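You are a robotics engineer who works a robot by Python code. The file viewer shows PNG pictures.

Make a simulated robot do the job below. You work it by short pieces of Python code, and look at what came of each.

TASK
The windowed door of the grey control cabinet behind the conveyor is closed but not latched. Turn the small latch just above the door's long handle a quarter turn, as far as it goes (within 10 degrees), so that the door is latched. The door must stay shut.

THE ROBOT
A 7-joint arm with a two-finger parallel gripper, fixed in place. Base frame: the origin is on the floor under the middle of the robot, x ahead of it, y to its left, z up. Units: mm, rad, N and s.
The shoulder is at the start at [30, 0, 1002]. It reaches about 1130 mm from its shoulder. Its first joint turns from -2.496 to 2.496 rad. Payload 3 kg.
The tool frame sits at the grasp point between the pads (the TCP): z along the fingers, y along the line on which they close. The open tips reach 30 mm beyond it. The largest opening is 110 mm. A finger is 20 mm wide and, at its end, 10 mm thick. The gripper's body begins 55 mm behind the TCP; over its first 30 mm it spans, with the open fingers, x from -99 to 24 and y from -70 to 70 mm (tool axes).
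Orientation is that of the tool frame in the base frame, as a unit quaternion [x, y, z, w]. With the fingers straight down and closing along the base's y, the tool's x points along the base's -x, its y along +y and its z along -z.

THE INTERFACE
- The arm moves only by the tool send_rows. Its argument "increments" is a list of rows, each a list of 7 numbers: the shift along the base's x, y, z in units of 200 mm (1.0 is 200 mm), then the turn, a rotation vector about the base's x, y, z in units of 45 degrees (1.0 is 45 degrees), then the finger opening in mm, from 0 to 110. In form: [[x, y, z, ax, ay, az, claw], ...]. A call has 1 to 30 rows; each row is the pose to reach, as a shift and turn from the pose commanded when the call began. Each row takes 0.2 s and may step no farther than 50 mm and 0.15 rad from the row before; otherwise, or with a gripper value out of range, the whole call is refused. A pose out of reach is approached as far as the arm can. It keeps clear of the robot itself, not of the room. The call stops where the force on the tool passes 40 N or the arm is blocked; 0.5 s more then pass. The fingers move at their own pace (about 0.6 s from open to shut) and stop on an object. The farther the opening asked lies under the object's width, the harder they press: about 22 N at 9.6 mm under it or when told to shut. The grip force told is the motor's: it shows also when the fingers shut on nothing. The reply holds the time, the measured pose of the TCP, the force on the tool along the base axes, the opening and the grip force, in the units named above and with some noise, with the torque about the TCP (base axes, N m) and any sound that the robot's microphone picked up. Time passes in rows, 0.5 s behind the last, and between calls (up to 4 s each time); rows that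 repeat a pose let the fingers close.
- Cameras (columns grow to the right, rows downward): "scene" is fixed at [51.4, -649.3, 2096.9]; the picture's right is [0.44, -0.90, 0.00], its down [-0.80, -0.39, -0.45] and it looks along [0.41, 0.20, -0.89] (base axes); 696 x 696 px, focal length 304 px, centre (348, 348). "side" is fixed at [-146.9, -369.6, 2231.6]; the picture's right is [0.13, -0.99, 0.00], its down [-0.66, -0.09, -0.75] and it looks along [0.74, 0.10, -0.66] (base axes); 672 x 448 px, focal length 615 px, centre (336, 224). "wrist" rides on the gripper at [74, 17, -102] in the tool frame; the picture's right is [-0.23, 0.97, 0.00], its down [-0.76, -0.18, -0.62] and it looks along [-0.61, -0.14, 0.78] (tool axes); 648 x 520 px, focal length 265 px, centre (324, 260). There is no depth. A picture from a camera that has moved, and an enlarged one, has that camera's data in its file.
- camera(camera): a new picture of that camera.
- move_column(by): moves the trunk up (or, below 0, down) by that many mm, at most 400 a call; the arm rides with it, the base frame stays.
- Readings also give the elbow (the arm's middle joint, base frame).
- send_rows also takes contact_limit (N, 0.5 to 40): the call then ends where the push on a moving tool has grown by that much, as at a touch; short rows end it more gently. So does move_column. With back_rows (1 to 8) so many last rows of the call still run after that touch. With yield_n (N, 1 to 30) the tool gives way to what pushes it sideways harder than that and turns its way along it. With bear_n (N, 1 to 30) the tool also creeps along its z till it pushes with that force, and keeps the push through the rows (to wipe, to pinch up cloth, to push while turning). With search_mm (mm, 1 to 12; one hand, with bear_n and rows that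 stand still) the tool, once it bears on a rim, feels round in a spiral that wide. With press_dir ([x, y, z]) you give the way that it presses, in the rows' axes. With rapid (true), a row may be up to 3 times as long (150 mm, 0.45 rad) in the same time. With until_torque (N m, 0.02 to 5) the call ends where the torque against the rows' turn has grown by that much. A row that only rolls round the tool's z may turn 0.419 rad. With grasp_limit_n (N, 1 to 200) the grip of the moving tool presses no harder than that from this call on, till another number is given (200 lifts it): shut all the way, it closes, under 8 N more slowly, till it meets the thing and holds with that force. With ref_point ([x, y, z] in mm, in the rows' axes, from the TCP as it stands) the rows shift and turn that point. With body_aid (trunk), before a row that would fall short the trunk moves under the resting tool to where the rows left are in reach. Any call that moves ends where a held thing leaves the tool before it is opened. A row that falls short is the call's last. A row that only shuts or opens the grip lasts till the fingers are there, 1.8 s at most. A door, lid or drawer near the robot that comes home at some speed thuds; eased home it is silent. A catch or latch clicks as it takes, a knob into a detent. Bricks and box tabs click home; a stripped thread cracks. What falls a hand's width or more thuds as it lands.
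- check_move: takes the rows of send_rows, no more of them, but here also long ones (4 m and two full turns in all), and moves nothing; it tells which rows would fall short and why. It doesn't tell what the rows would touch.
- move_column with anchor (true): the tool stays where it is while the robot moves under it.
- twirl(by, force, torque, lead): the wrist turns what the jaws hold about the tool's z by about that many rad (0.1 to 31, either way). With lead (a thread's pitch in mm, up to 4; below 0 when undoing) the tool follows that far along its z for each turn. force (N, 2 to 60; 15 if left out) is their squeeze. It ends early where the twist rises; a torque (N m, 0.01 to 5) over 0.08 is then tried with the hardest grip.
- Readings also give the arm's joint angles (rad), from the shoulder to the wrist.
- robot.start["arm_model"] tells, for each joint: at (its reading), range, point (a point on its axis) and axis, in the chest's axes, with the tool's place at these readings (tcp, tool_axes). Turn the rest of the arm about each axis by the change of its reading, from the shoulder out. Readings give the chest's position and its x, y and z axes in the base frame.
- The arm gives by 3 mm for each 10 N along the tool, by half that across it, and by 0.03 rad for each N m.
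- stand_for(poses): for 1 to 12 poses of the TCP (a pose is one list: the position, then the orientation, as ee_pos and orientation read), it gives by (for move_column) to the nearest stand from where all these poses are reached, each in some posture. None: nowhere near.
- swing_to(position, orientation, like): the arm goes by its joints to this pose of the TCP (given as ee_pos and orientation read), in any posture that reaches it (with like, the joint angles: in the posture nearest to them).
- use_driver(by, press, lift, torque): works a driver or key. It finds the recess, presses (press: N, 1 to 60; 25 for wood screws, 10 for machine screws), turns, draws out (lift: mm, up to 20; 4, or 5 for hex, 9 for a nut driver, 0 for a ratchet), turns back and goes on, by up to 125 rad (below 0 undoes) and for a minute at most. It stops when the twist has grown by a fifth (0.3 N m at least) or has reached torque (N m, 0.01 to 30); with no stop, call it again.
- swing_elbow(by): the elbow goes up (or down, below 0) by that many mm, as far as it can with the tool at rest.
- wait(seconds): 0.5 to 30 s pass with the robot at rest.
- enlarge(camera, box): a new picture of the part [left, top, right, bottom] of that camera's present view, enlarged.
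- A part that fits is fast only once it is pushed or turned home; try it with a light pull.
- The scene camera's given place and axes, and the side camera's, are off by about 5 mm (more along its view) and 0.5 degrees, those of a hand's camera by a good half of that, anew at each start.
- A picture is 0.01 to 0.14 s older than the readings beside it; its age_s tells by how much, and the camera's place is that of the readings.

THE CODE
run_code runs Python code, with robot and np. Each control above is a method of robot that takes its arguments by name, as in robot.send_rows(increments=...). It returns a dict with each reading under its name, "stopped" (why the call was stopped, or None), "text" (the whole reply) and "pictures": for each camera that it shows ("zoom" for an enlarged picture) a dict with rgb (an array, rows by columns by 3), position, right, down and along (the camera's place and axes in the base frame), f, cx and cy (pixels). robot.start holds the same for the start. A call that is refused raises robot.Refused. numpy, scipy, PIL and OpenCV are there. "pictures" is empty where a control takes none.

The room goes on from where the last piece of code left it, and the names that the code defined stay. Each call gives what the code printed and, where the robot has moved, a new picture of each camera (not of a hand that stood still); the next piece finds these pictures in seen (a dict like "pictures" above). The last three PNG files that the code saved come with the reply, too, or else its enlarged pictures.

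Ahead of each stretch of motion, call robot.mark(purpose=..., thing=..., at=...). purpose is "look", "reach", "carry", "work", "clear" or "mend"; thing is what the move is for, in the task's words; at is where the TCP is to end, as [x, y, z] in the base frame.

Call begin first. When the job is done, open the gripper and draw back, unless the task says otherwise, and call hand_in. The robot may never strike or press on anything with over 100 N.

Request:
begin()

```text
The code runs in /workdir/runs/start0.
clock: 0.0
ee_pos: [361.7, 81.2, 1422.4]
orientation: [0.001, 1.0, 0.0, -0.001]
force: [-0.8, 0.2, -0.5]
moment: [0.01, 0.03, -0.02]
width: 110.2
grasp_force: 0.1
joint angles: [-0.255, -0.003, 0.007, 0.276, -0.014, 0.684, 0.248]
elbow: [133.9, 22.5, 1627.9]
trunk travel left (down, up): [-381.0, 109.0]
chest position: [1.3, 0.4, 1085.0]
chest axes: [[1.0, 0.0, -0.0003], [0.0, 1.0, 0.0], [0.0003, 0.0, 1.0]]
at 0 s; pictures: scene, wrist, side
```

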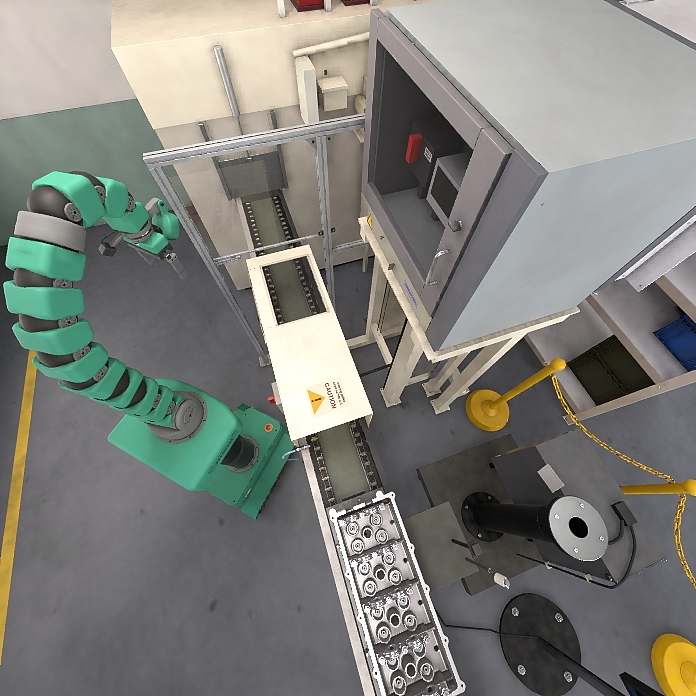

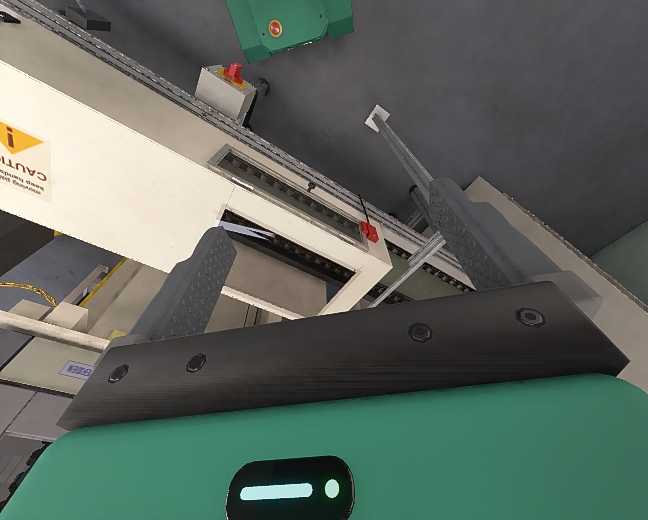

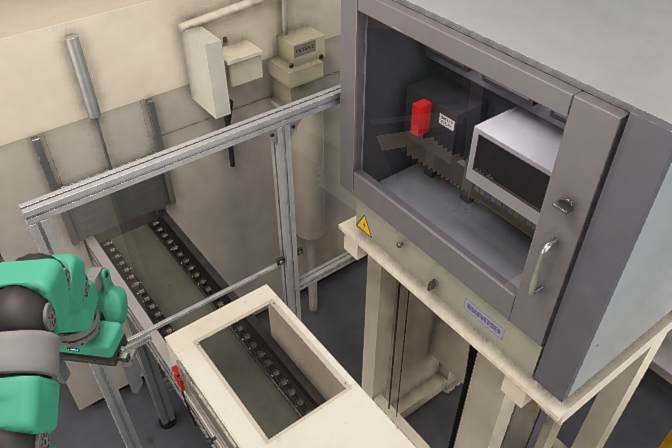

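```python
import json
print({k:v for k,v in robot.start.items() if k not in ('pictures','text')})
from PIL import Image
z1=robot.enlarge(camera='side',box=[524,170,604,250])
z2=robot.enlarge(camera='scene',box=[425,195,485,255])
z3=robot.enlarge(camera='side',box=[480,170,620,310])
for z in (z1,z2,z3):
    print({k:(v if k!='rgb' else v.shape) for k,v in z['pictures']['zoom'].items()})
```

```text
{'stopped': None, 'clock': 0.0, 'ee_pos': [361.7, 81.2, 1422.4], 'orientation': [0.001, 1.0, 0.0, -0.001], 'force': [-0.8, 0.2, -0.5], 'moment': [0.01, 0.03, -0.02], 'width': 110.2, 'grasp_force': 0.1, 'joint angles': [-0.255, -0.003, 0.007, 0.276, -0.014, 0.684, 0.248], 'elbow': [133.9, 22.5, 1627.9], 'trunk travel left (down, up)': [-381.0, 109.0], 'chest position': [1.3, 0.4, 1085.0], 'chest axes': [[1.0, 0.0, -0.0003], [0.0, 1.0, 0.0], [0.0003, 0.0, 1.0]], 'arm_model': {'at': [-0.25412, -0.00384, 0.00628, 0.27524, -0.01396, 0.68399, 0.24784], 'range': [[-2.46091, 2.46091], [-0.41888, 0.64577], [-0.62832, 0.62832], [-0.29671, 0.64577], [-2.86234, 2.86234], [-0.68068, 0.68068], [-3.00197, 3.00197]], 'point': [[29.7, 0.0, -83.5], [28.9, -0.2, 145.4], [27.3, -1.1, 289.4], [131.8, 22.8, 542.0], [193.6, 38.5, 575.3], [360.3, 80.7, 534.3], [360.4, 80.7, 474.3]], 'axis': [[0.0003, 0.0, -1.0], [-0.7543, 2.9036, -0.0002], [1.9356, 0.5028, 0.0239], [-1.0062, 3.8711, 0.0496], [0.8592, 0.2174, 0.4631], [-0.7358, 2.9084, -0.0002], [0.0004, 0.0, -1.0]], 'slides': [False, False, False, False, False, False, False], 'tcp': [360.4, 80.7, 339.3], 'tool_axes': [[-1.0, 0.0, -0.0004], [0.0, 1.0, 0.0], [0.0004, 0.0, -1.0]]}}
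{'position': array([-146.9, -369.6, 2231.6]), 'right': array([ 0.1334, -0.9911,  0.    ]), 'down': array([-0.656 , -0.0883, -0.7496]), 'along': array([ 0.7429,  0.1   , -0.6619]), 'f': 3446.4, 'cx': -940.8, 'cy': 302.4, 'age_s': 0.102, 'rgb': (448, 672, 3)}
{'position': array([  51.4, -649.3, 2096.9]), 'right': array([ 0.436 , -0.8999,  0.    ]), 'down': array([-0.8029, -0.389 , -0.4517]), 'along': array([ 0.4065,  0.1969, -0.8922]), 'f': 3531.6, 'cx': -893.2, 'cy': 1774.8, 'age_s': 0.095, 'rgb': (696, 696, 3)}
{'position': array([-146.9, -369.6, 2231.6]), 'right': array([ 0.1334, -0.9911,  0.    ]), 'down': array([-0.656 , -0.0883, -0.7496]), 'along': array([ 0.7429,  0.1   , -0.6619]), 'f': 1969.4, 'cx': -348.8, 'cy': 172.8, 'age_s': 0.102, 'rgb': (448, 672, 3)}
at 0 s; pictures: 002_zoom.png, 003_zoom.png, 004_zoom.png
```

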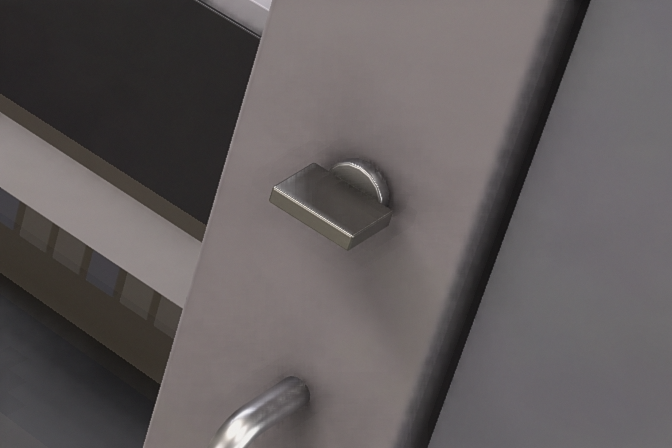

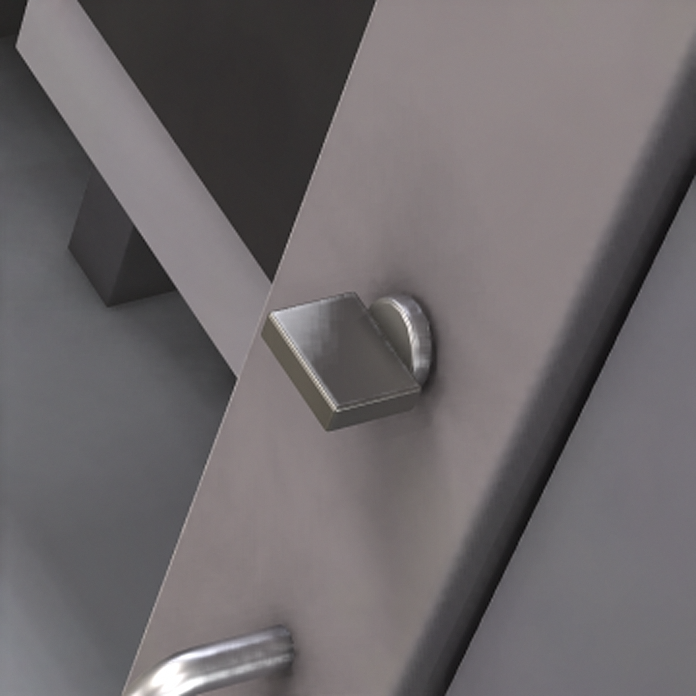

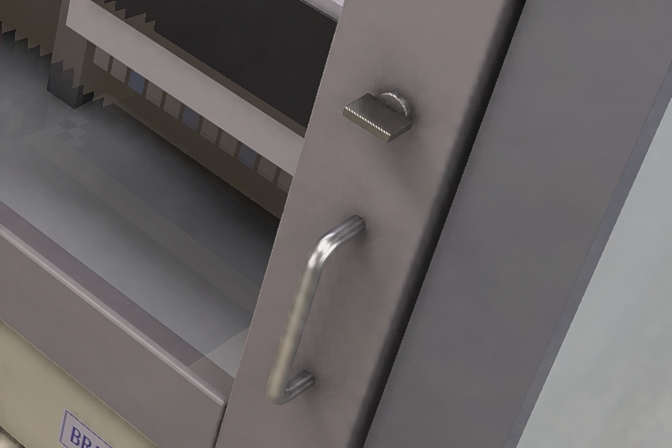

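```python
def ray(c,u,v):
    d=np.array(c['along'])+(u-c['cx'])/c['f']*np.array(c['right'])+(v-c['cy'])/c['f']*np.array(c['down'])
    return np.array(c['position'],float),d/np.linalg.norm(d)
def tri(obs):
    A=np.zeros((3,3));b=np.zeros(3)
    R=[ray(*o) for o in obs]
    for p,d in R:
        M=np.eye(3)-np.outer(d,d);A+=M;b+=M@p
    X=np.linalg.solve(A,b)
    return X,[round(float(np.linalg.norm(np.cross(X-p,d))),1) for p,d in R]
def proj(c,X):
    q=np.array(X)-np.array(c['position'])
    w=q@np.array(c['along'])
    return np.array([c['cx']+c['f']*(q@np.array(c['right']))/w,c['cy']+c['f']*(q@np.array(c['down']))/w])
np.set_printoptions(precision=3,suppress=True)
c1=z1['pictures']['zoom'];c2=z2['pictures']['zoom']
pts={'FL':((274,187),(270,315)),'FR':((353,237),(335,408)),'BR':((392,210),(420,388)),'BL':((316,163),(354,292)),'FLb':((270,200),(261,336)),'FRb':((348,250),(328,431)),'handle':((298,390),(285,648))}
P={}
for k,(a,b) in pts.items():
    P[k],e=tri([(c1,*a),(c2,*b)]);print(k,P[k],e)
a=robot.enlarge(camera='side',box=[330,0,672,448])
b=robot.enlarge(camera='scene',box=[330,0,700-4,366])
ca=a['pictures']['zoom'];cb=b['pictures']['zoom']
for z in (ca,cb): print({k:(v if k!='rgb' else v.shape) for k,v in z.items()})
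```

```text
FL [ 642.549 -608.168 1618.202] [4.6, 4.6]
FR [ 622.695 -626.715 1618.941] [4.8, 4.8]
BR [ 636.532 -639.475 1618.041] [4.4, 4.4]
BL [ 653.389 -620.819 1619.722] [4.7, 4.7]
FLb [ 641.963 -607.967 1613.787] [4.5, 4.5]
FRb [ 624.128 -627.02  1612.736] [4.6, 4.6]
handle [ 650.016 -634.243 1536.636] [4.5, 4.5]
{'position': array([-146.9, -369.6, 2231.6]), 'right': array([ 0.133, -0.991,  0.   ]), 'down': array([-0.656, -0.088, -0.75 ]), 'along': array([ 0.743,  0.1  , -0.662]), 'f': 615.4, 'cx': 336.0, 'cy': 224.0, 'age_s': 0.102, 'rgb': (448, 672, 3)}
{'position': array([  51.4, -649.3, 2096.9]), 'right': array([ 0.436, -0.9  ,  0.   ]), 'down': array([-0.803, -0.389, -0.452]), 'along': array([ 0.406,  0.197, -0.892]), 'f': 579.0, 'cx': 34.2, 'cy': 661.8, 'age_s': 0.095, 'rgb': (696, 696, 3)}
at 0 s; pictures: 005_zoom.png, 006_zoom.png
```

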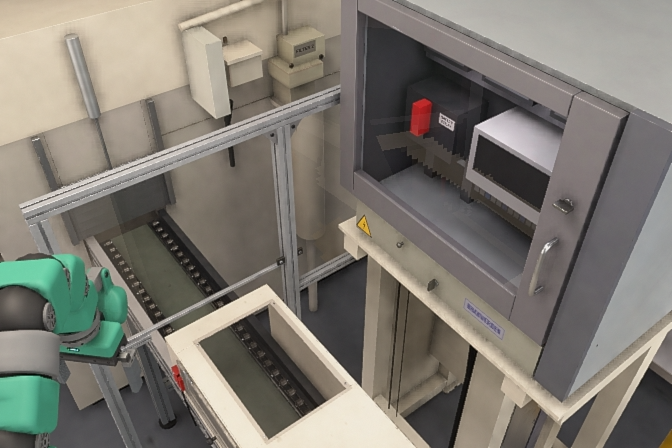

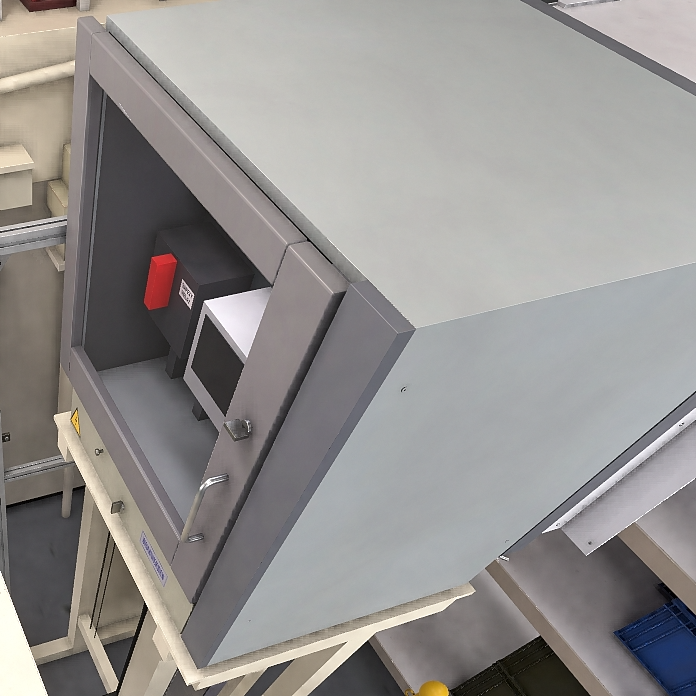

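```python
def hdir(c,a,b):
    n=np.cross(ray(c,*a)[1],ray(c,*b)[1]);d=np.cross(n,[0,0,1]);d/=np.linalg.norm(d)
    if d[0]<0:d=-d
    return d,np.degrees(np.arctan2(d[1],d[0]))
print(hdir(cb,(91,72),(272,282)))
print(hdir(cb,(107,18),(415,328)))
print(hdir(cb,(415,328),(696,263)))
print(hdir(ca,(355,171),(515,296)))
print(hdir(ca,(358,10),(566,117)))
print(hdir(c1,(274,187),(353,237)),hdir(c2,(270,315),(335,408)))
print(hdir(c1,(353,237),(392,210)),hdir(c2,(335,408),(420,388)))
z4=robot.enlarge(camera='side',box=[335,140,560,340]);c4=z4['pictures']['zoom']
z5=robot.enlarge(camera='side',box=[335,0,640,150]);c5=z5['pictures']['zoom']
z6=robot.enlarge(camera='scene',box=[0,120,348,468]);c6=z6['pictures']['zoom']
for z in (c4,c5,c6): print({k:(v if k!='rgb' else v.shape) for k,v in z.items()})
```

```text
(array([ 0.719,  0.695, -0.   ]), np.float64(44.01234192249119))
(array([ 0.718,  0.696, -0.   ]), np.float64(44.143728132700446))
(array([ 0.696, -0.718, -0.   ]), np.float64(-45.8751350478918))
(array([ 0.717,  0.697, -0.   ]), np.float64(44.22178294465927))
(array([ 0.711,  0.703, -0.   ]), np.float64(44.65246602661012))
(array([ 0.716,  0.698, -0.   ]), np.float64(44.239070529129314)) (array([ 0.709,  0.705, -0.   ]), np.float64(44.84684470097968))
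(array([ 0.732, -0.681, -0.   ]), np.float64(-42.92323176974348)) (array([ 0.684, -0.729, -0.   ]), np.float64(-46.825381588102914))
{'position': array([-146.9, -369.6, 2231.6]), 'right': array([ 0.133, -0.991,  0.   ]), 'down': array([-0.656, -0.088, -0.75 ]), 'along': array([ 0.743,  0.1  , -0.662]), 'f': 1378.6, 'cx': 86.2, 'cy': 188.2, 'age_s': 0.102, 'rgb': (448, 672, 3)}
{'position': array([-146.9, -369.6, 2231.6]), 'right': array([ 0.133, -0.991,  0.   ]), 'down': array([-0.656, -0.088, -0.75 ]), 'along': array([ 0.743,  0.1  , -0.662]), 'f': 1356.0, 'cx': 2.2, 'cy': 493.5, 'age_s': 0.102, 'rgb': (448, 672, 3)}
{'position': array([  51.4, -649.3, 2096.9]), 'right': array([ 0.436, -0.9  ,  0.   ]), 'down': array([-0.803, -0.389, -0.452]), 'along': array([ 0.406,  0.197, -0.892]), 'f': 608.9, 'cx': 696.0, 'cy': 456.0, 'age_s': 0.095, 'rgb': (696, 696, 3)}
at 0 s; pictures: 007_zoom.png, 008_zoom.png, 009_zoom.png
```

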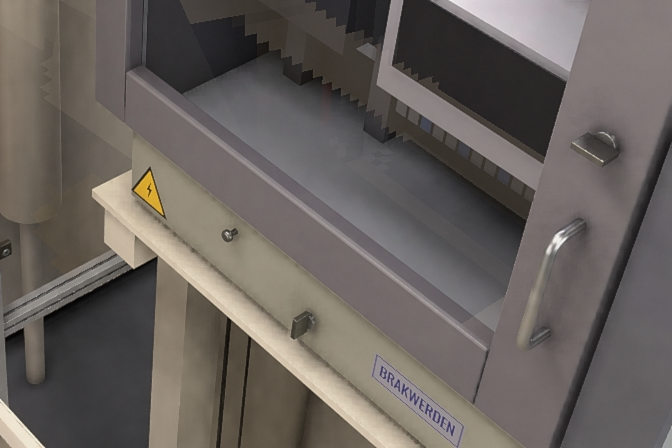

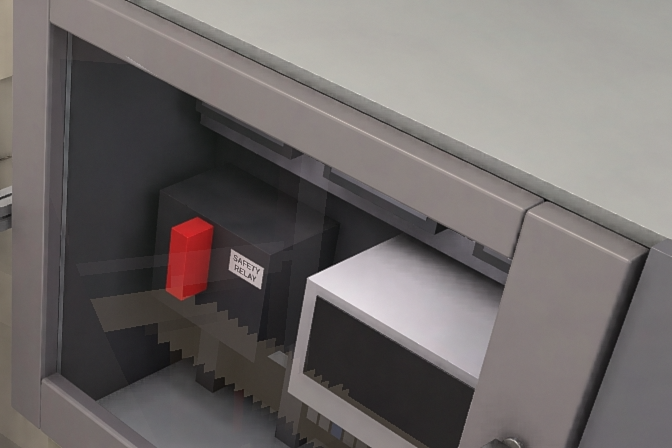

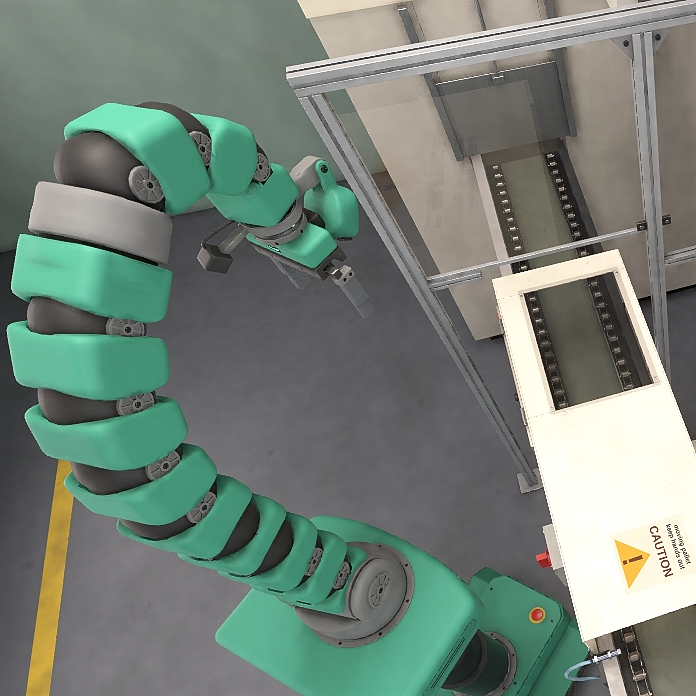

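```python
from scipy.spatial.transform import Rotation as Rot, Slerp
yaw=np.radians(-45.8)
n=np.array([np.cos(yaw),np.sin(yaw),0]); left=np.array([-np.sin(yaw),np.cos(yaw),0]); up=np.array([0,0,1.])
Rg=Rot.from_matrix(np.column_stack([-left,-up,n]))
front=np.array([632.8,-617.4,1616.0])
p0=np.array(robot.start['ee_pos']);R0=Rot.from_quat(robot.start['orientation'])
def row(pc,Rc,p,R,w):
    return [*map(float,(np.array(p)-pc)/200),*map(float,(R*Rc.inv()).as_rotvec()/(np.pi/4)),float(w)]
pre=front-85*n; grasp=front-15*n
rows=[row(p0,R0,pre,Rg,40),row(p0,R0,grasp,Rg,40)]
for s in (1,-1):
    rr=rows+[row(p0,R0,grasp,Rot.from_rotvec(n*s*np.radians(a))*Rg,40) for a in (45,95)]
    print(s,robot.check_move(increments=rr)['text'])
poses=[[*map(float,grasp),*map(float,(Rot.from_rotvec(n*np.radians(a))*Rg).as_quat())] for a in (0,95,-95)]
print(robot.stand_for(poses=poses)['text'])
# own model
am=robot.start['arm_model']
def fk(q):
    T=np.eye(4);pts=[]
    for i in range(7):
        pt=np.array(am['point'][i]);pts.append(T[:3,:3]@pt+T[:3,3])
        Rm=Rot.from_rotvec(np.array(am['axis'][i])*(q[i]-am['at'][i])).as_matrix()
        A=np.eye(4);A[:3,:3]=Rm;A[:3,3]=pt-Rm@pt;T=T@A
    return T[:3,:3]@np.array(am['tcp'])+T[:3,3],Rot.from_matrix(T[:3,:3]@np.array(am['tool_axes']).T),np.array(pts)
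from scipy.optimize import least_squares
def ik(p,R,q0,chest):
    rg=np.array(am['range'])
    def f(q):
        a,b,_=fk(q);return np.r_[a+chest-p,200*(b*R.inv()).as_rotvec(),0.5*(q-q0)]
    r=least_squares(f,np.clip(q0,rg[:,0]+1e-3,rg[:,1]-1e-3),bounds=(rg[:,0],rg[:,1]));return r.x,np.linalg.norm(r.fun[:6])
for dz in (0,50,100):
    ch=np.array([1.3,.4,1085+dz]);q=np.array(am['at'])
    for t in np.linspace(0,1,11)[1:]:
        q,e=ik(p0+(grasp-p0)*t,Slerp([0,1],Rot.concatenate([R0,Rg]))(t),q,ch)
    print(dz,q,e,fk(q)[2][3:6]+ch)
```

```text
1 would fall short: row 1, 2, 3, 4 (row 1: joint 6 at its end (1 is at the shoulder); short by 673.0 mm and 1.641 rad; the last pose is in reach with the trunk moved by 50.0 mm; with body_aid the robot looks for a place from which the rows are in reach)
-1 would fall short: row 1, 2, 3, 4 (row 1: joint 6 at its end (1 is at the shoulder); short by 673.0 mm and 1.641 rad; the last pose is in reach with the trunk moved by 50.0 mm; with body_aid the robot looks for a place from which the rows are in reach)
by: 100.0
0 [ 0.795  0.268  0.002 -0.061 -0.002  0.283 -1.572] 104.24216527721177 [[ 282.399 -257.537 1425.587]
 [ 309.11  -284.962 1486.489]
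 [ 427.144 -406.163 1537.763]]
50 [ 0.795  0.285  0.002 -0.061 -0.002  0.279 -1.572] 82.63434542199329 [[ 289.053 -264.339 1456.858]
 [ 317.911 -293.954 1515.72 ]
 [ 437.616 -416.881 1558.268]]
100 [ 0.795  0.303  0.002 -0.061 -0.002  0.272 -1.571] 63.22652928091652 [[ 295.447 -270.876 1486.213]
 [ 326.527 -302.759 1542.712]
 [ 447.679 -427.181 1575.758]]
at 0 s; pictures: scene, wrist, side
```

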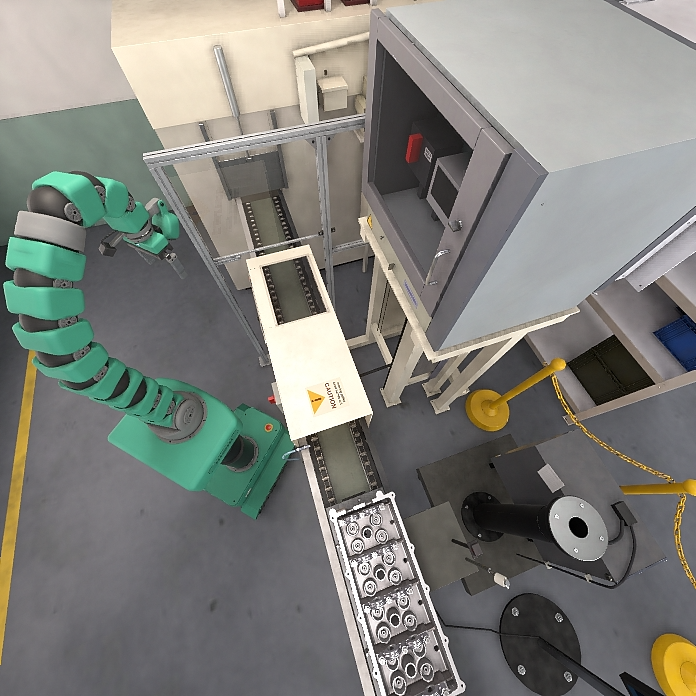

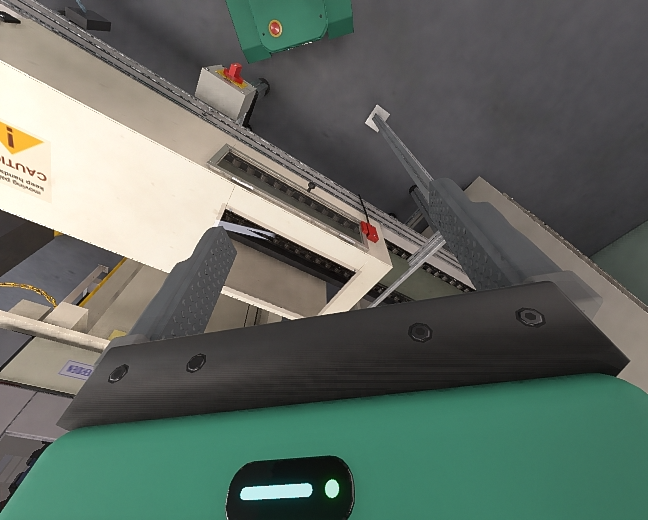

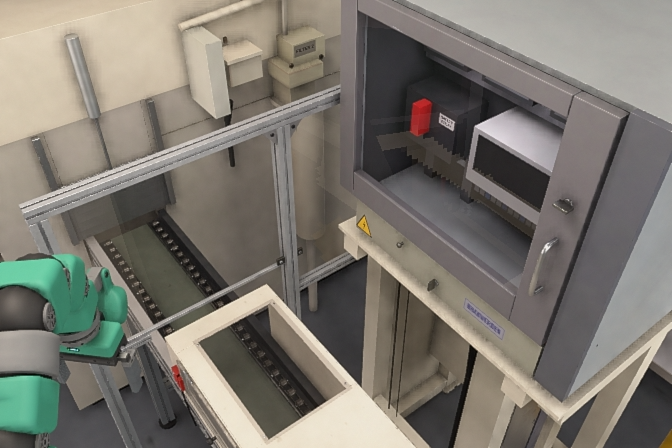

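```python
def path(pa,Ra,pb,Rb,N,wa,wb,pw=1.0,mode='cyl'):
    out=[]
    sl=Slerp([0,1],Rot.concatenate([Ra,Rb]))
    sh=np.array([30,0,0.])
    ra,rb=np.hypot(*(pa-sh)[:2]),np.hypot(*(pb-sh)[:2])
    ta,tb=np.arctan2((pa-sh)[1],(pa-sh)[0]),np.arctan2((pb-sh)[1],(pb-sh)[0])
    Ra_=Rot.from_rotvec([0,0,-ta])*Ra;Rb_=Rot.from_rotvec([0,0,-tb])*Rb
    sl2=Slerp([0,1],Rot.concatenate([Ra_,Rb_]))
    for i in range(1,N+1):
        t=i/N; s=0.5*t+0.5*(3*t*t-2*t**3)
        sr=1-(1-s)**pw
        if mode=='lin':
            out.append((pa+(pb-pa)*s,sl(sr),wa+(wb-wa)*s))
        else:
            r=ra+(rb-ra)*s;th=ta+(tb-ta)*s
            out.append((np.array([30+r*np.cos(th),r*np.sin(th),pa[2]+(pb[2]-pa[2])*s]),Rot.from_rotvec([0,0,th])*sl2(sr),wa+(wb-wa)*s))
    return out
dz=np.array([0,0,100.])
for mode in ('lin','cyl'):
  for pw in (1,1.3):
    pp=path(p0,R0,pre-dz,Rg,24,110,40,pw,mode)
    rows=[row(p0,R0,*x) for x in pp]
    rows+=[row(p0,R0,grasp-dz+10*n,Rg,40)]
    st=max(np.linalg.norm(pp[i+1][0]-pp[i][0]) for i in range(23));sr=max((pp[i+1][1]*pp[i][1].inv()).magnitude() for i in range(23))
    print(mode,pw,round(st),round(sr,3),robot.check_move(increments=rows)['text'])
```

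```text
lin 1 35 0.089 every row is in reach
lin 1.3 35 0.098 every row is in reach
cyl 1 40 0.093 every row is in reach
cyl 1.3 40 0.104 every row is in reach
at 0 s; pictures: scene, wrist, side
```

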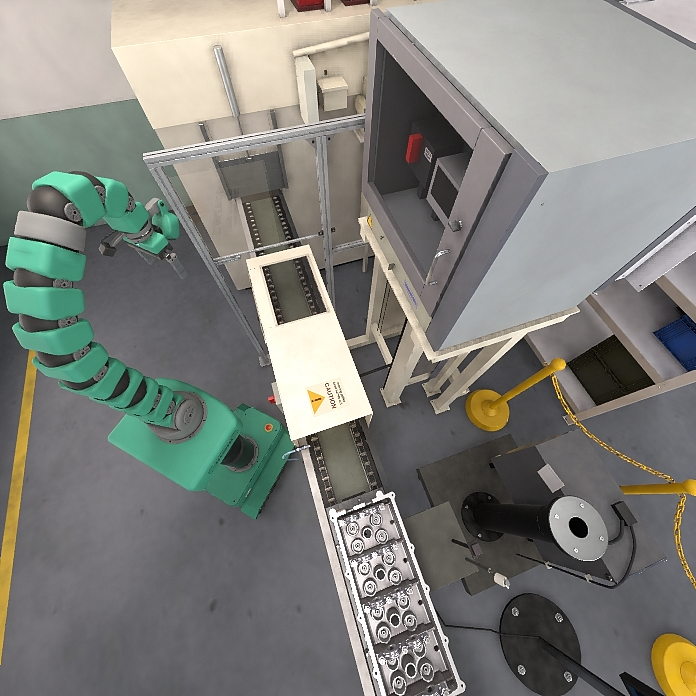

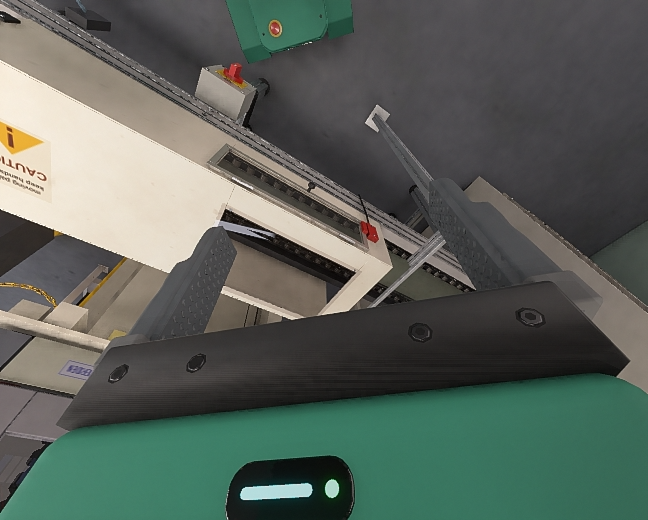

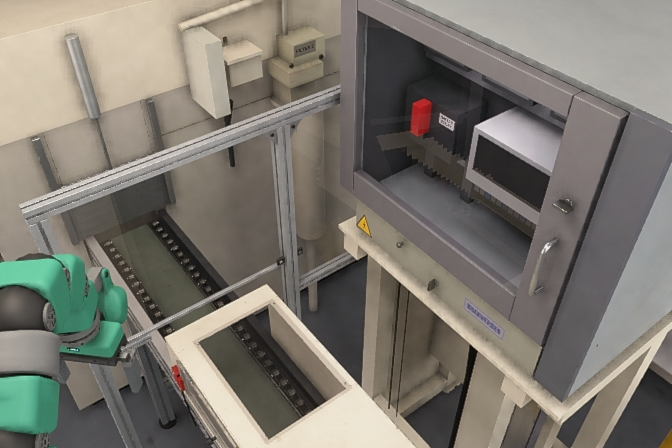

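```python
cs=robot.start['pictures']['scene'];cd=robot.start['pictures']['side']
print('fence top',tri([(cs,145,156),(cd,22,208)]))
print('fence top2',tri([(cs,322,127),(cd,283,110)]))
print('cover corner',tri([(cs,247,260),(cd,165,336)]),tri([(cs,309,246),(cd,267,285)]))
pp=path(p0,R0,pre-dz,Rg,22,110,40,1.15,'lin')
rows=[row(p0,R0,*x) for x in pp]+[row(p0,R0,grasp-dz+10*n,Rg,40)]
for s in (1,-1):
    rr=rows+[row(p0,R0,grasp-dz+10*n,Rot.from_rotvec(n*s*np.radians(a))*Rg,40) for a in (20,40,60,80,90,100)]
    print(s,robot.check_move(increments=rr)['text'])
```

```text
fence top (array([ 604.777,  286.494, 1545.012]), [8.3, 8.3])
fence top2 (array([ 986.997, -101.89 , 1539.276]), [2.6, 2.6])
cover corner (array([ 691.458,  142.525, 1099.731]), [5.7, 5.7]) (array([ 878.188,  -57.047, 1100.582]), [5.0, 5.0])
1 every row is in reach
-1 every row is in reach
at 0 s; pictures: scene, wrist, side
```

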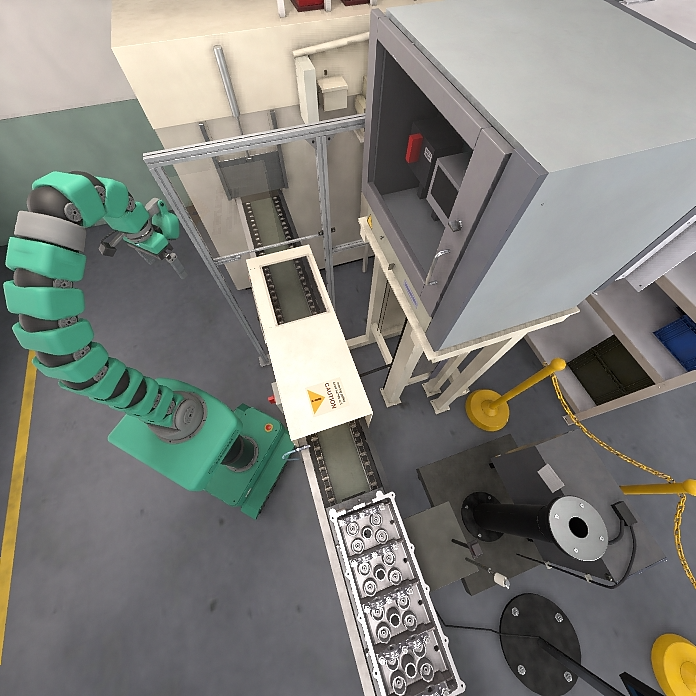

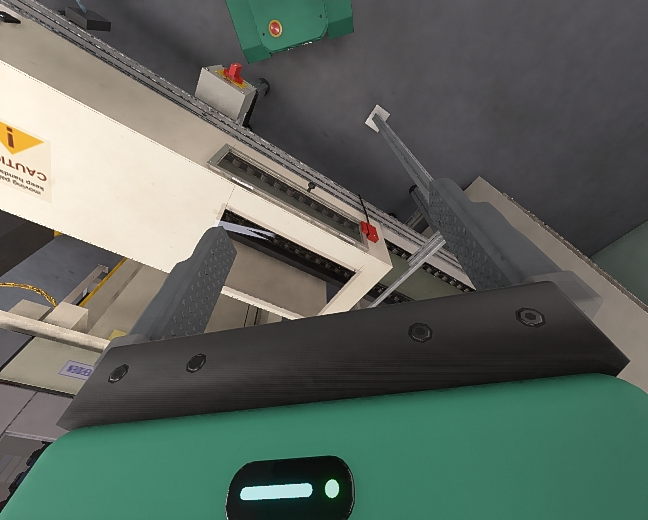

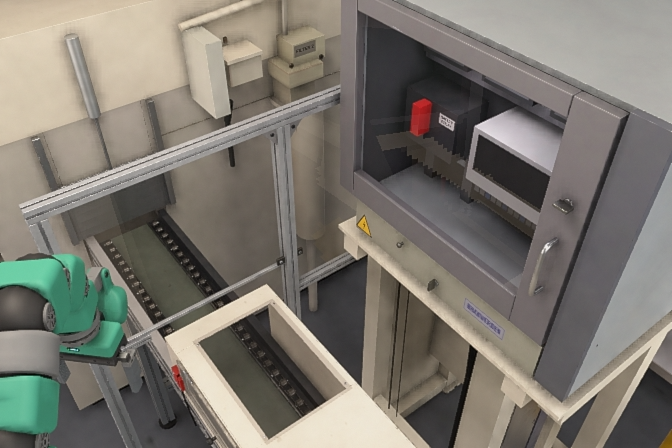

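```python
robot.mark(purpose='reach',thing='small latch above the door handle',at=[float(x) for x in pre])
r=robot.move_column(by=100);print(r['text'])
pc=np.array(r['ee_pos']);Rc=Rot.from_quat(r['orientation'])
pp=path(pc,Rc,pre,Rg,22,110,36,1.15,'lin')
rows=[row(pc,Rc,*x) for x in pp]
ck=robot.check_move(increments=rows)['text'];print(ck)
if 'every row' in ck:
    r=robot.send_rows(increments=rows);print(r['text'])
    print(pre,Rg.as_quat())
```

```text
clock: 1.8
ee_pos: [361.8, 80.9, 1522.7]
orientation: [0.001, 1.0, 0.0, -0.001]
force: [-0.1, -0.1, 0.2]
moment: [-0.01, 0.0, 0.0]
width: 110.2
grasp_force: 0.1
joint angles: [-0.255, -0.003, 0.007, 0.276, -0.014, 0.682, 0.248]
elbow: [133.4, 22.8, 1726.4]
trunk travel left (down, up): [-481.0, 9.0]
chest position: [-1.2, -0.8, 1185.4]
chest axes: [[1.0, 0.0, -0.0003], [0.0, 1.0, 0.0], [0.0003, 0.0, 1.0]]
every row is in reach
clock: 6.8
ee_pos: [572.4, -557.2, 1615.6]
orientation: [0.268, -0.655, 0.656, -0.264]
force: [-0.2, -0.1, 0.3]
moment: [0.02, 0.0, -0.01]
width: 36.0
grasp_force: 0.1
joint angles: [1.007, 0.143, -0.145, 0.291, -0.942, -0.035, -0.372]
elbow: [256.0, -203.8, 1627.4]
joints allow a turn about the tool's z of: [6.283, -4.189]
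trunk travel left (down, up): [-481.0, 9.0]
chest position: [-1.0, -0.9, 1185.5]
chest axes: [[1.0, 0.0, -0.0005], [0.0, 1.0, 0.0001], [0.0005, -0.0001, 1.0]]
[ 573.541 -556.463 1616.   ] [-0.266  0.655 -0.655  0.266]
at 7 s; pictures: scene, wrist, side
```

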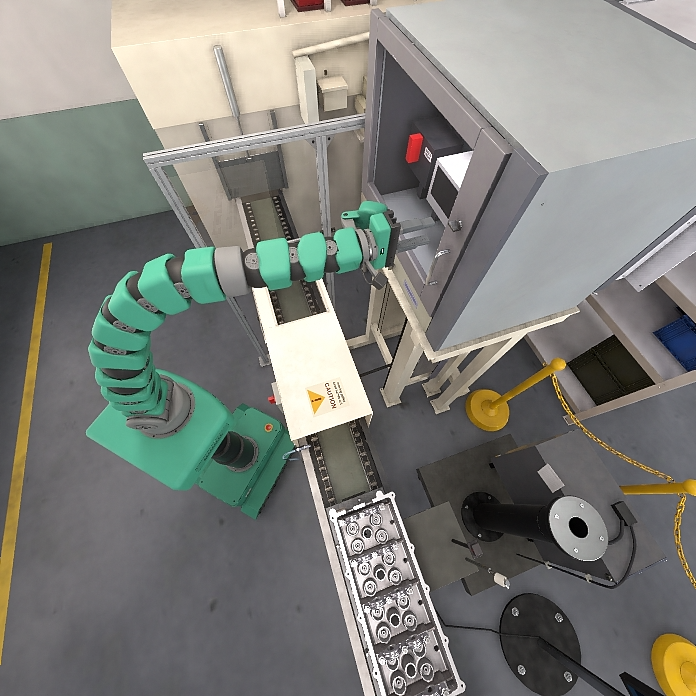

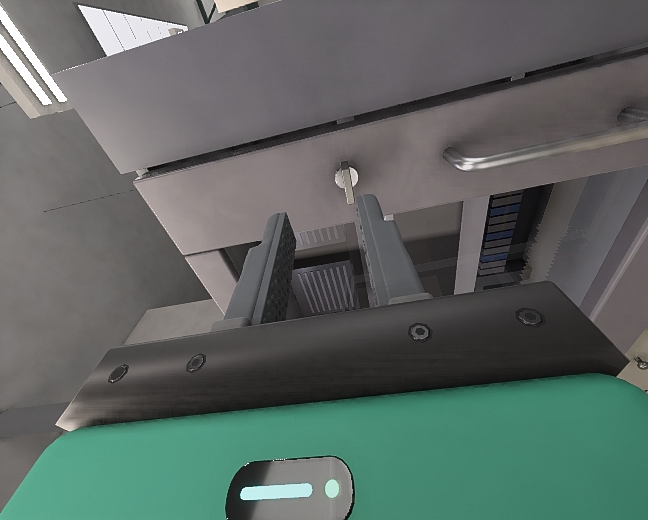

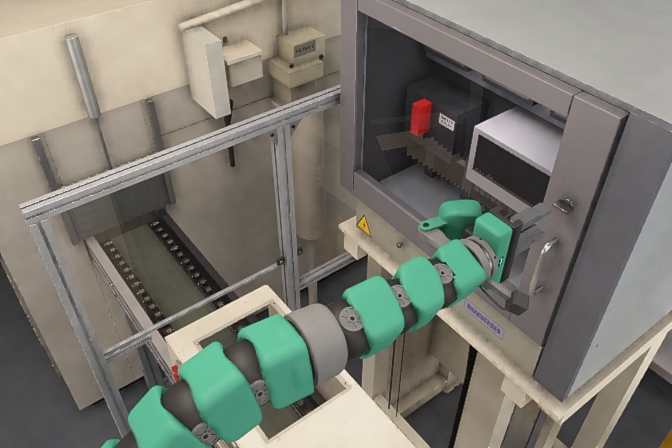

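```python
cmdP,cmdR=pre.copy(),Rg
w1=robot.enlarge(camera='wrist',box=[260,110,420,238])['pictures']['zoom']
s1=robot.enlarge(camera='side',box=[500,180,590,240])['pictures']['zoom']
e1=robot.enlarge(camera='scene',box=[405,195,475,265])['pictures']['zoom']
for z in (w1,s1,e1): print({k:(v if k!='rgb' else v.shape) for k,v in z.items()})
for k in P: print(k,proj(w1,P[k]))
pm=np.array(r['ee_pos']);Rm=Rot.from_quat(r['orientation'])
for sy in (-1,1):
  for sx in (-1,1):
    for yy in (18,28):
      X=pm+Rm.apply([10*sx,yy*sy,30]);print(sx,sy*yy,proj(w1,X),proj(s1,X),proj(e1,X))
```

```text
{'position': array([ 448. , -536.2, 1599.3]), 'right': array([ 0.161,  0.155, -0.975]), 'down': array([0.112, 0.978, 0.174]), 'along': array([ 0.981, -0.138,  0.141]), 'f': 1074.3, 'cx': 259.2, 'cy': 608.3, 'age_s': 0.031, 'rgb': (520, 648, 3)}
{'position': array([-146.9, -369.6, 2231.6]), 'right': array([ 0.133, -0.991,  0.   ]), 'down': array([-0.656, -0.088, -0.75 ]), 'along': array([ 0.743,  0.1  , -0.662]), 'f': 4595.2, 'cx': -1224.5, 'cy': 328.5, 'age_s': 0.094, 'rgb': (448, 672, 3)}
{'position': array([  51.4, -649.3, 2096.9]), 'right': array([ 0.436, -0.9  ,  0.   ]), 'down': array([-0.803, -0.389, -0.452]), 'along': array([ 0.406,  0.197, -0.892]), 'f': 3027.1, 'cx': -566.7, 'cy': 1521.3, 'age_s': 0.088, 'rgb': (696, 696, 3)}
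FL [268.966 369.021]
FR [230.723 230.814]
BR [238.926 200.2  ]
BL [259.998 328.743]
FLb [291.567 364.196]
FRb [266.603 224.993]
handle [675.31  162.566]
-1 -18 [163.301 529.763] [256.304 209.205] [220.737 305.699]
-1 -28 [ 99.093 542.341] [266.708 170.924] [231.582 267.378]
1 -18 [121.938 412.118] [335.357 260.412] [260.948 368.763]
1 -28 [ 52.89  426.867] [346.469 221.992] [272.505 330.802]
-1 18 [404.431 482.53 ] [220.039 342.647] [184.033 435.399]
-1 28 [474.332 468.838] [210.282 378.547] [174.439 469.299]
1 18 [382.162 356.531] [296.638 394.284] [221.865 497.139]
1 28 [457.87  340.359] [286.226 430.285] [211.658 530.666]
at 7 s; pictures: 026_zoom.png, 027_zoom.png, 028_zoom.png
```

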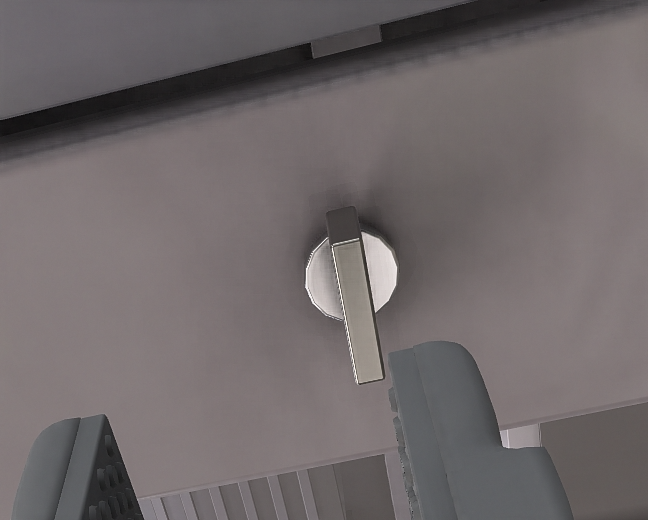

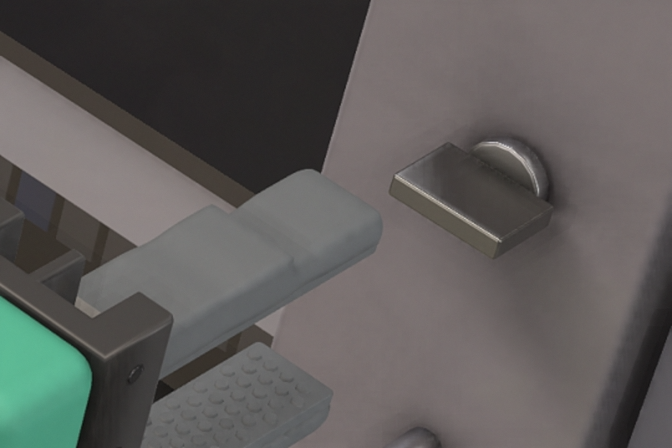

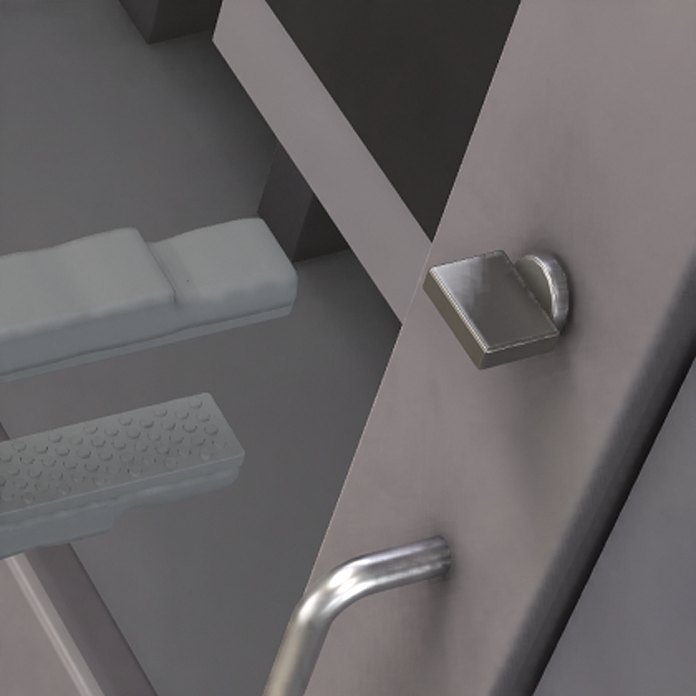

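```python
def corr(c,obs):
    d=np.mean([np.array(uv)-proj(c,pm+Rm.apply(X)) for X,uv in obs],0);print('offset',d)
    c=dict(c);c['cx']+=d[0];c['cy']+=d[1];return c
g=19.2
w1c=corr(w1,[([10,g,30],(389,352)),([10,-g,30],(105,415))])
s1c=corr(s1,[([-10,g,30],(263,342)),([10,g,30],(333,392))])
e1c=corr(e1,[([-10,g,30],(207,393)),([10,g,30],(245,454))])
O={'FL':((358,385),(393,177),(430,270)),'FR':((332,245),(500,243),(486,350)),'BR':((327,211),(553,207),(559,332)),'FLb':((385,378),(388,193),(423,288)),'FRb':((360,240),(494,259),(480,369))}
Q={}
for k,(a,b,c) in O.items():
    Q[k],e=tri([(w1c,*a),(s1c,*b),(e1c,*c)]);print(k,Q[k],e,'tool',Rm.inv().apply(Q[k]-pm), 'fixed only',Rm.inv().apply(tri([(s1c,*b),(e1c,*c)])[0]-pm))
fr=np.mean([Q[k] for k in ('FL','FR','FLb','FRb')],0);print(fr,fr-front,Rm.inv().apply(fr-pm))
def onplane(c,u,v,p,nn):
    o,d=ray(c,u,v);return o+d*((p-o)@nn)/(d@nn)
for dep in (17,18,19,20,22):
    X=onplane(w1c,351,274,fr+dep*n,n);print(dep,Rm.inv().apply(X-pm))
print('door edge dir', hdir(w1,(0,0),(1,1)) if 0 else '')
```

```text
offset [-5.373 -0.756]
offset [40.879 -5.806]
offset [ 24.253 -46.861]
FL [ 653.76  -604.982 1601.053] [0.4, 0.9, 0.8] tool [-25.14   14.328  90.977] fixed only [-27.944  17.99   94.353]
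FR [ 633.96  -624.616 1601.349] [0.5, 0.9, 0.6] tool [ 2.744 14.192 91.262] fixed only [ 0.582 16.794 93.658]
BR [ 647.082 -637.701 1601.326] [0.7, 1.1, 0.5] tool [  2.451  14.198 109.791] fixed only [ -0.518  17.708 113.162]
FLb [ 654.158 -605.106 1595.778] [0.4, 0.8, 0.5] tool [-25.369  19.601  91.348] fixed only [-27.747  22.532  93.99 ]
FRb [ 634.353 -624.705 1596.156] [0.4, 0.9, 0.5] tool [ 2.494 19.384 91.603] fixed only [ 0.05  22.514 94.461]
[ 644.058 -614.852 1598.584] [ 11.258   2.548 -17.416] [-11.318  16.876  91.297]
17 [ -9.674  16.501 108.298]
18 [-10.074  16.5   109.298]
19 [-10.475  16.498 110.297]
20 [-10.876  16.497 111.297]
22 [-11.677  16.494 113.297]
door edge dir
at 7 s; pictures: none, as the robot has not moved
```

```python
fr=pm+Rm.apply([-11.1,16.7,91.3])
grasp=fr-17*n
robot.mark(purpose='reach',thing='small latch above the door handle',at=[float(x) for x in grasp])
D=grasp-pm; Dn=(D@n)*n; Dl=D-Dn
rows=[]
N=8
for i in range(1,N+1):
    t=i/N; s=1-(1-t)**1.7; sl=min(1,t/0.5); sl=1-(1-sl)**1.5
    rows.append(row(pm,Rm,pm+Dn*s+Dl*sl,Rm,36-12*s))
print(np.array(rows)[:,:3]*200)
r=robot.send_rows(increments=rows);print(r['text']);print(grasp)
w2=robot.enlarge(camera='wrist',box=[240,150,420,294])['pictures']['zoom']
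s2=robot.enlarge(camera='side',box=[515,175,605,235])['pictures']['zoom']
e2=robot.enlarge(camera='scene',box=[420,195,480,255])['pictures']['zoom']
for z in (w2,s2,e2): print({k:(v if k!='rgb' else v.shape) for k,v in z.items()})
```

```text
[[ 13.273  -8.138  -5.902]
 [ 25.114 -15.66  -10.885]
 [ 35.375 -22.618 -14.734]
 [ 43.711 -29.225 -16.838]
 [ 49.877 -35.566 -16.838]
 [ 54.746 -40.572 -16.838]
 [ 58.142 -44.065 -16.838]
 [ 59.652 -45.618 -16.838]]
clock: 10.0
ee_pos: [631.1, -604.2, 1600.2]
orientation: [-0.267, 0.656, -0.654, 0.267]
force: [0.5, -0.3, -0.9]
moment: [-0.02, 0.01, 0.03]
width: 24.6
grasp_force: 0.0
joint angles: [0.536, 0.232, 0.157, 0.187, -0.511, 0.035, -1.302]
elbow: [296.3, -266.1, 1583.4]
joints allow a turn about the tool's z of: [4.887, -1.571]
trunk travel left (down, up): [-481.0, 9.0]
chest position: [-0.4, 0.5, 1189.8]
chest axes: [[1.0, 0.0, -0.0005], [0.0, 1.0, 0.0001], [0.0005, -0.0001, 1.0]]
[ 632.052 -602.818 1598.762]
{'position': array([ 505.6, -581.2, 1583.1]), 'right': array([ 0.16 ,  0.162, -0.974]), 'down': array([0.108, 0.978, 0.18 ]), 'along': array([ 0.981, -0.134,  0.139]), 'f': 954.9, 'cx': 302.4, 'cy': 396.8, 'age_s': 0.03, 'rgb': (520, 648, 3)}
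{'position': array([-146.9, -369.6, 2231.6]), 'right': array([ 0.133, -0.991,  0.   ]), 'down': array([-0.656, -0.088, -0.75 ]), 'along': array([ 0.743,  0.1  , -0.662]), 'f': 4595.2, 'cx': -1336.5, 'cy': 365.9, 'age_s': 0.094, 'rgb': (448, 672, 3)}
{'position': array([  51.4, -649.3, 2096.9]), 'right': array([ 0.436, -0.9  ,  0.   ]), 'down': array([-0.803, -0.389, -0.452]), 'along': array([ 0.406,  0.197, -0.892]), 'f': 3531.6, 'cx': -835.2, 'cy': 1774.8, 'age_s': 0.087, 'rgb': (696, 696, 3)}
at 10 s; pictures: scene, wrist, side, 030_zoom.png, 031_zoom.png, 032_zoom.png
```

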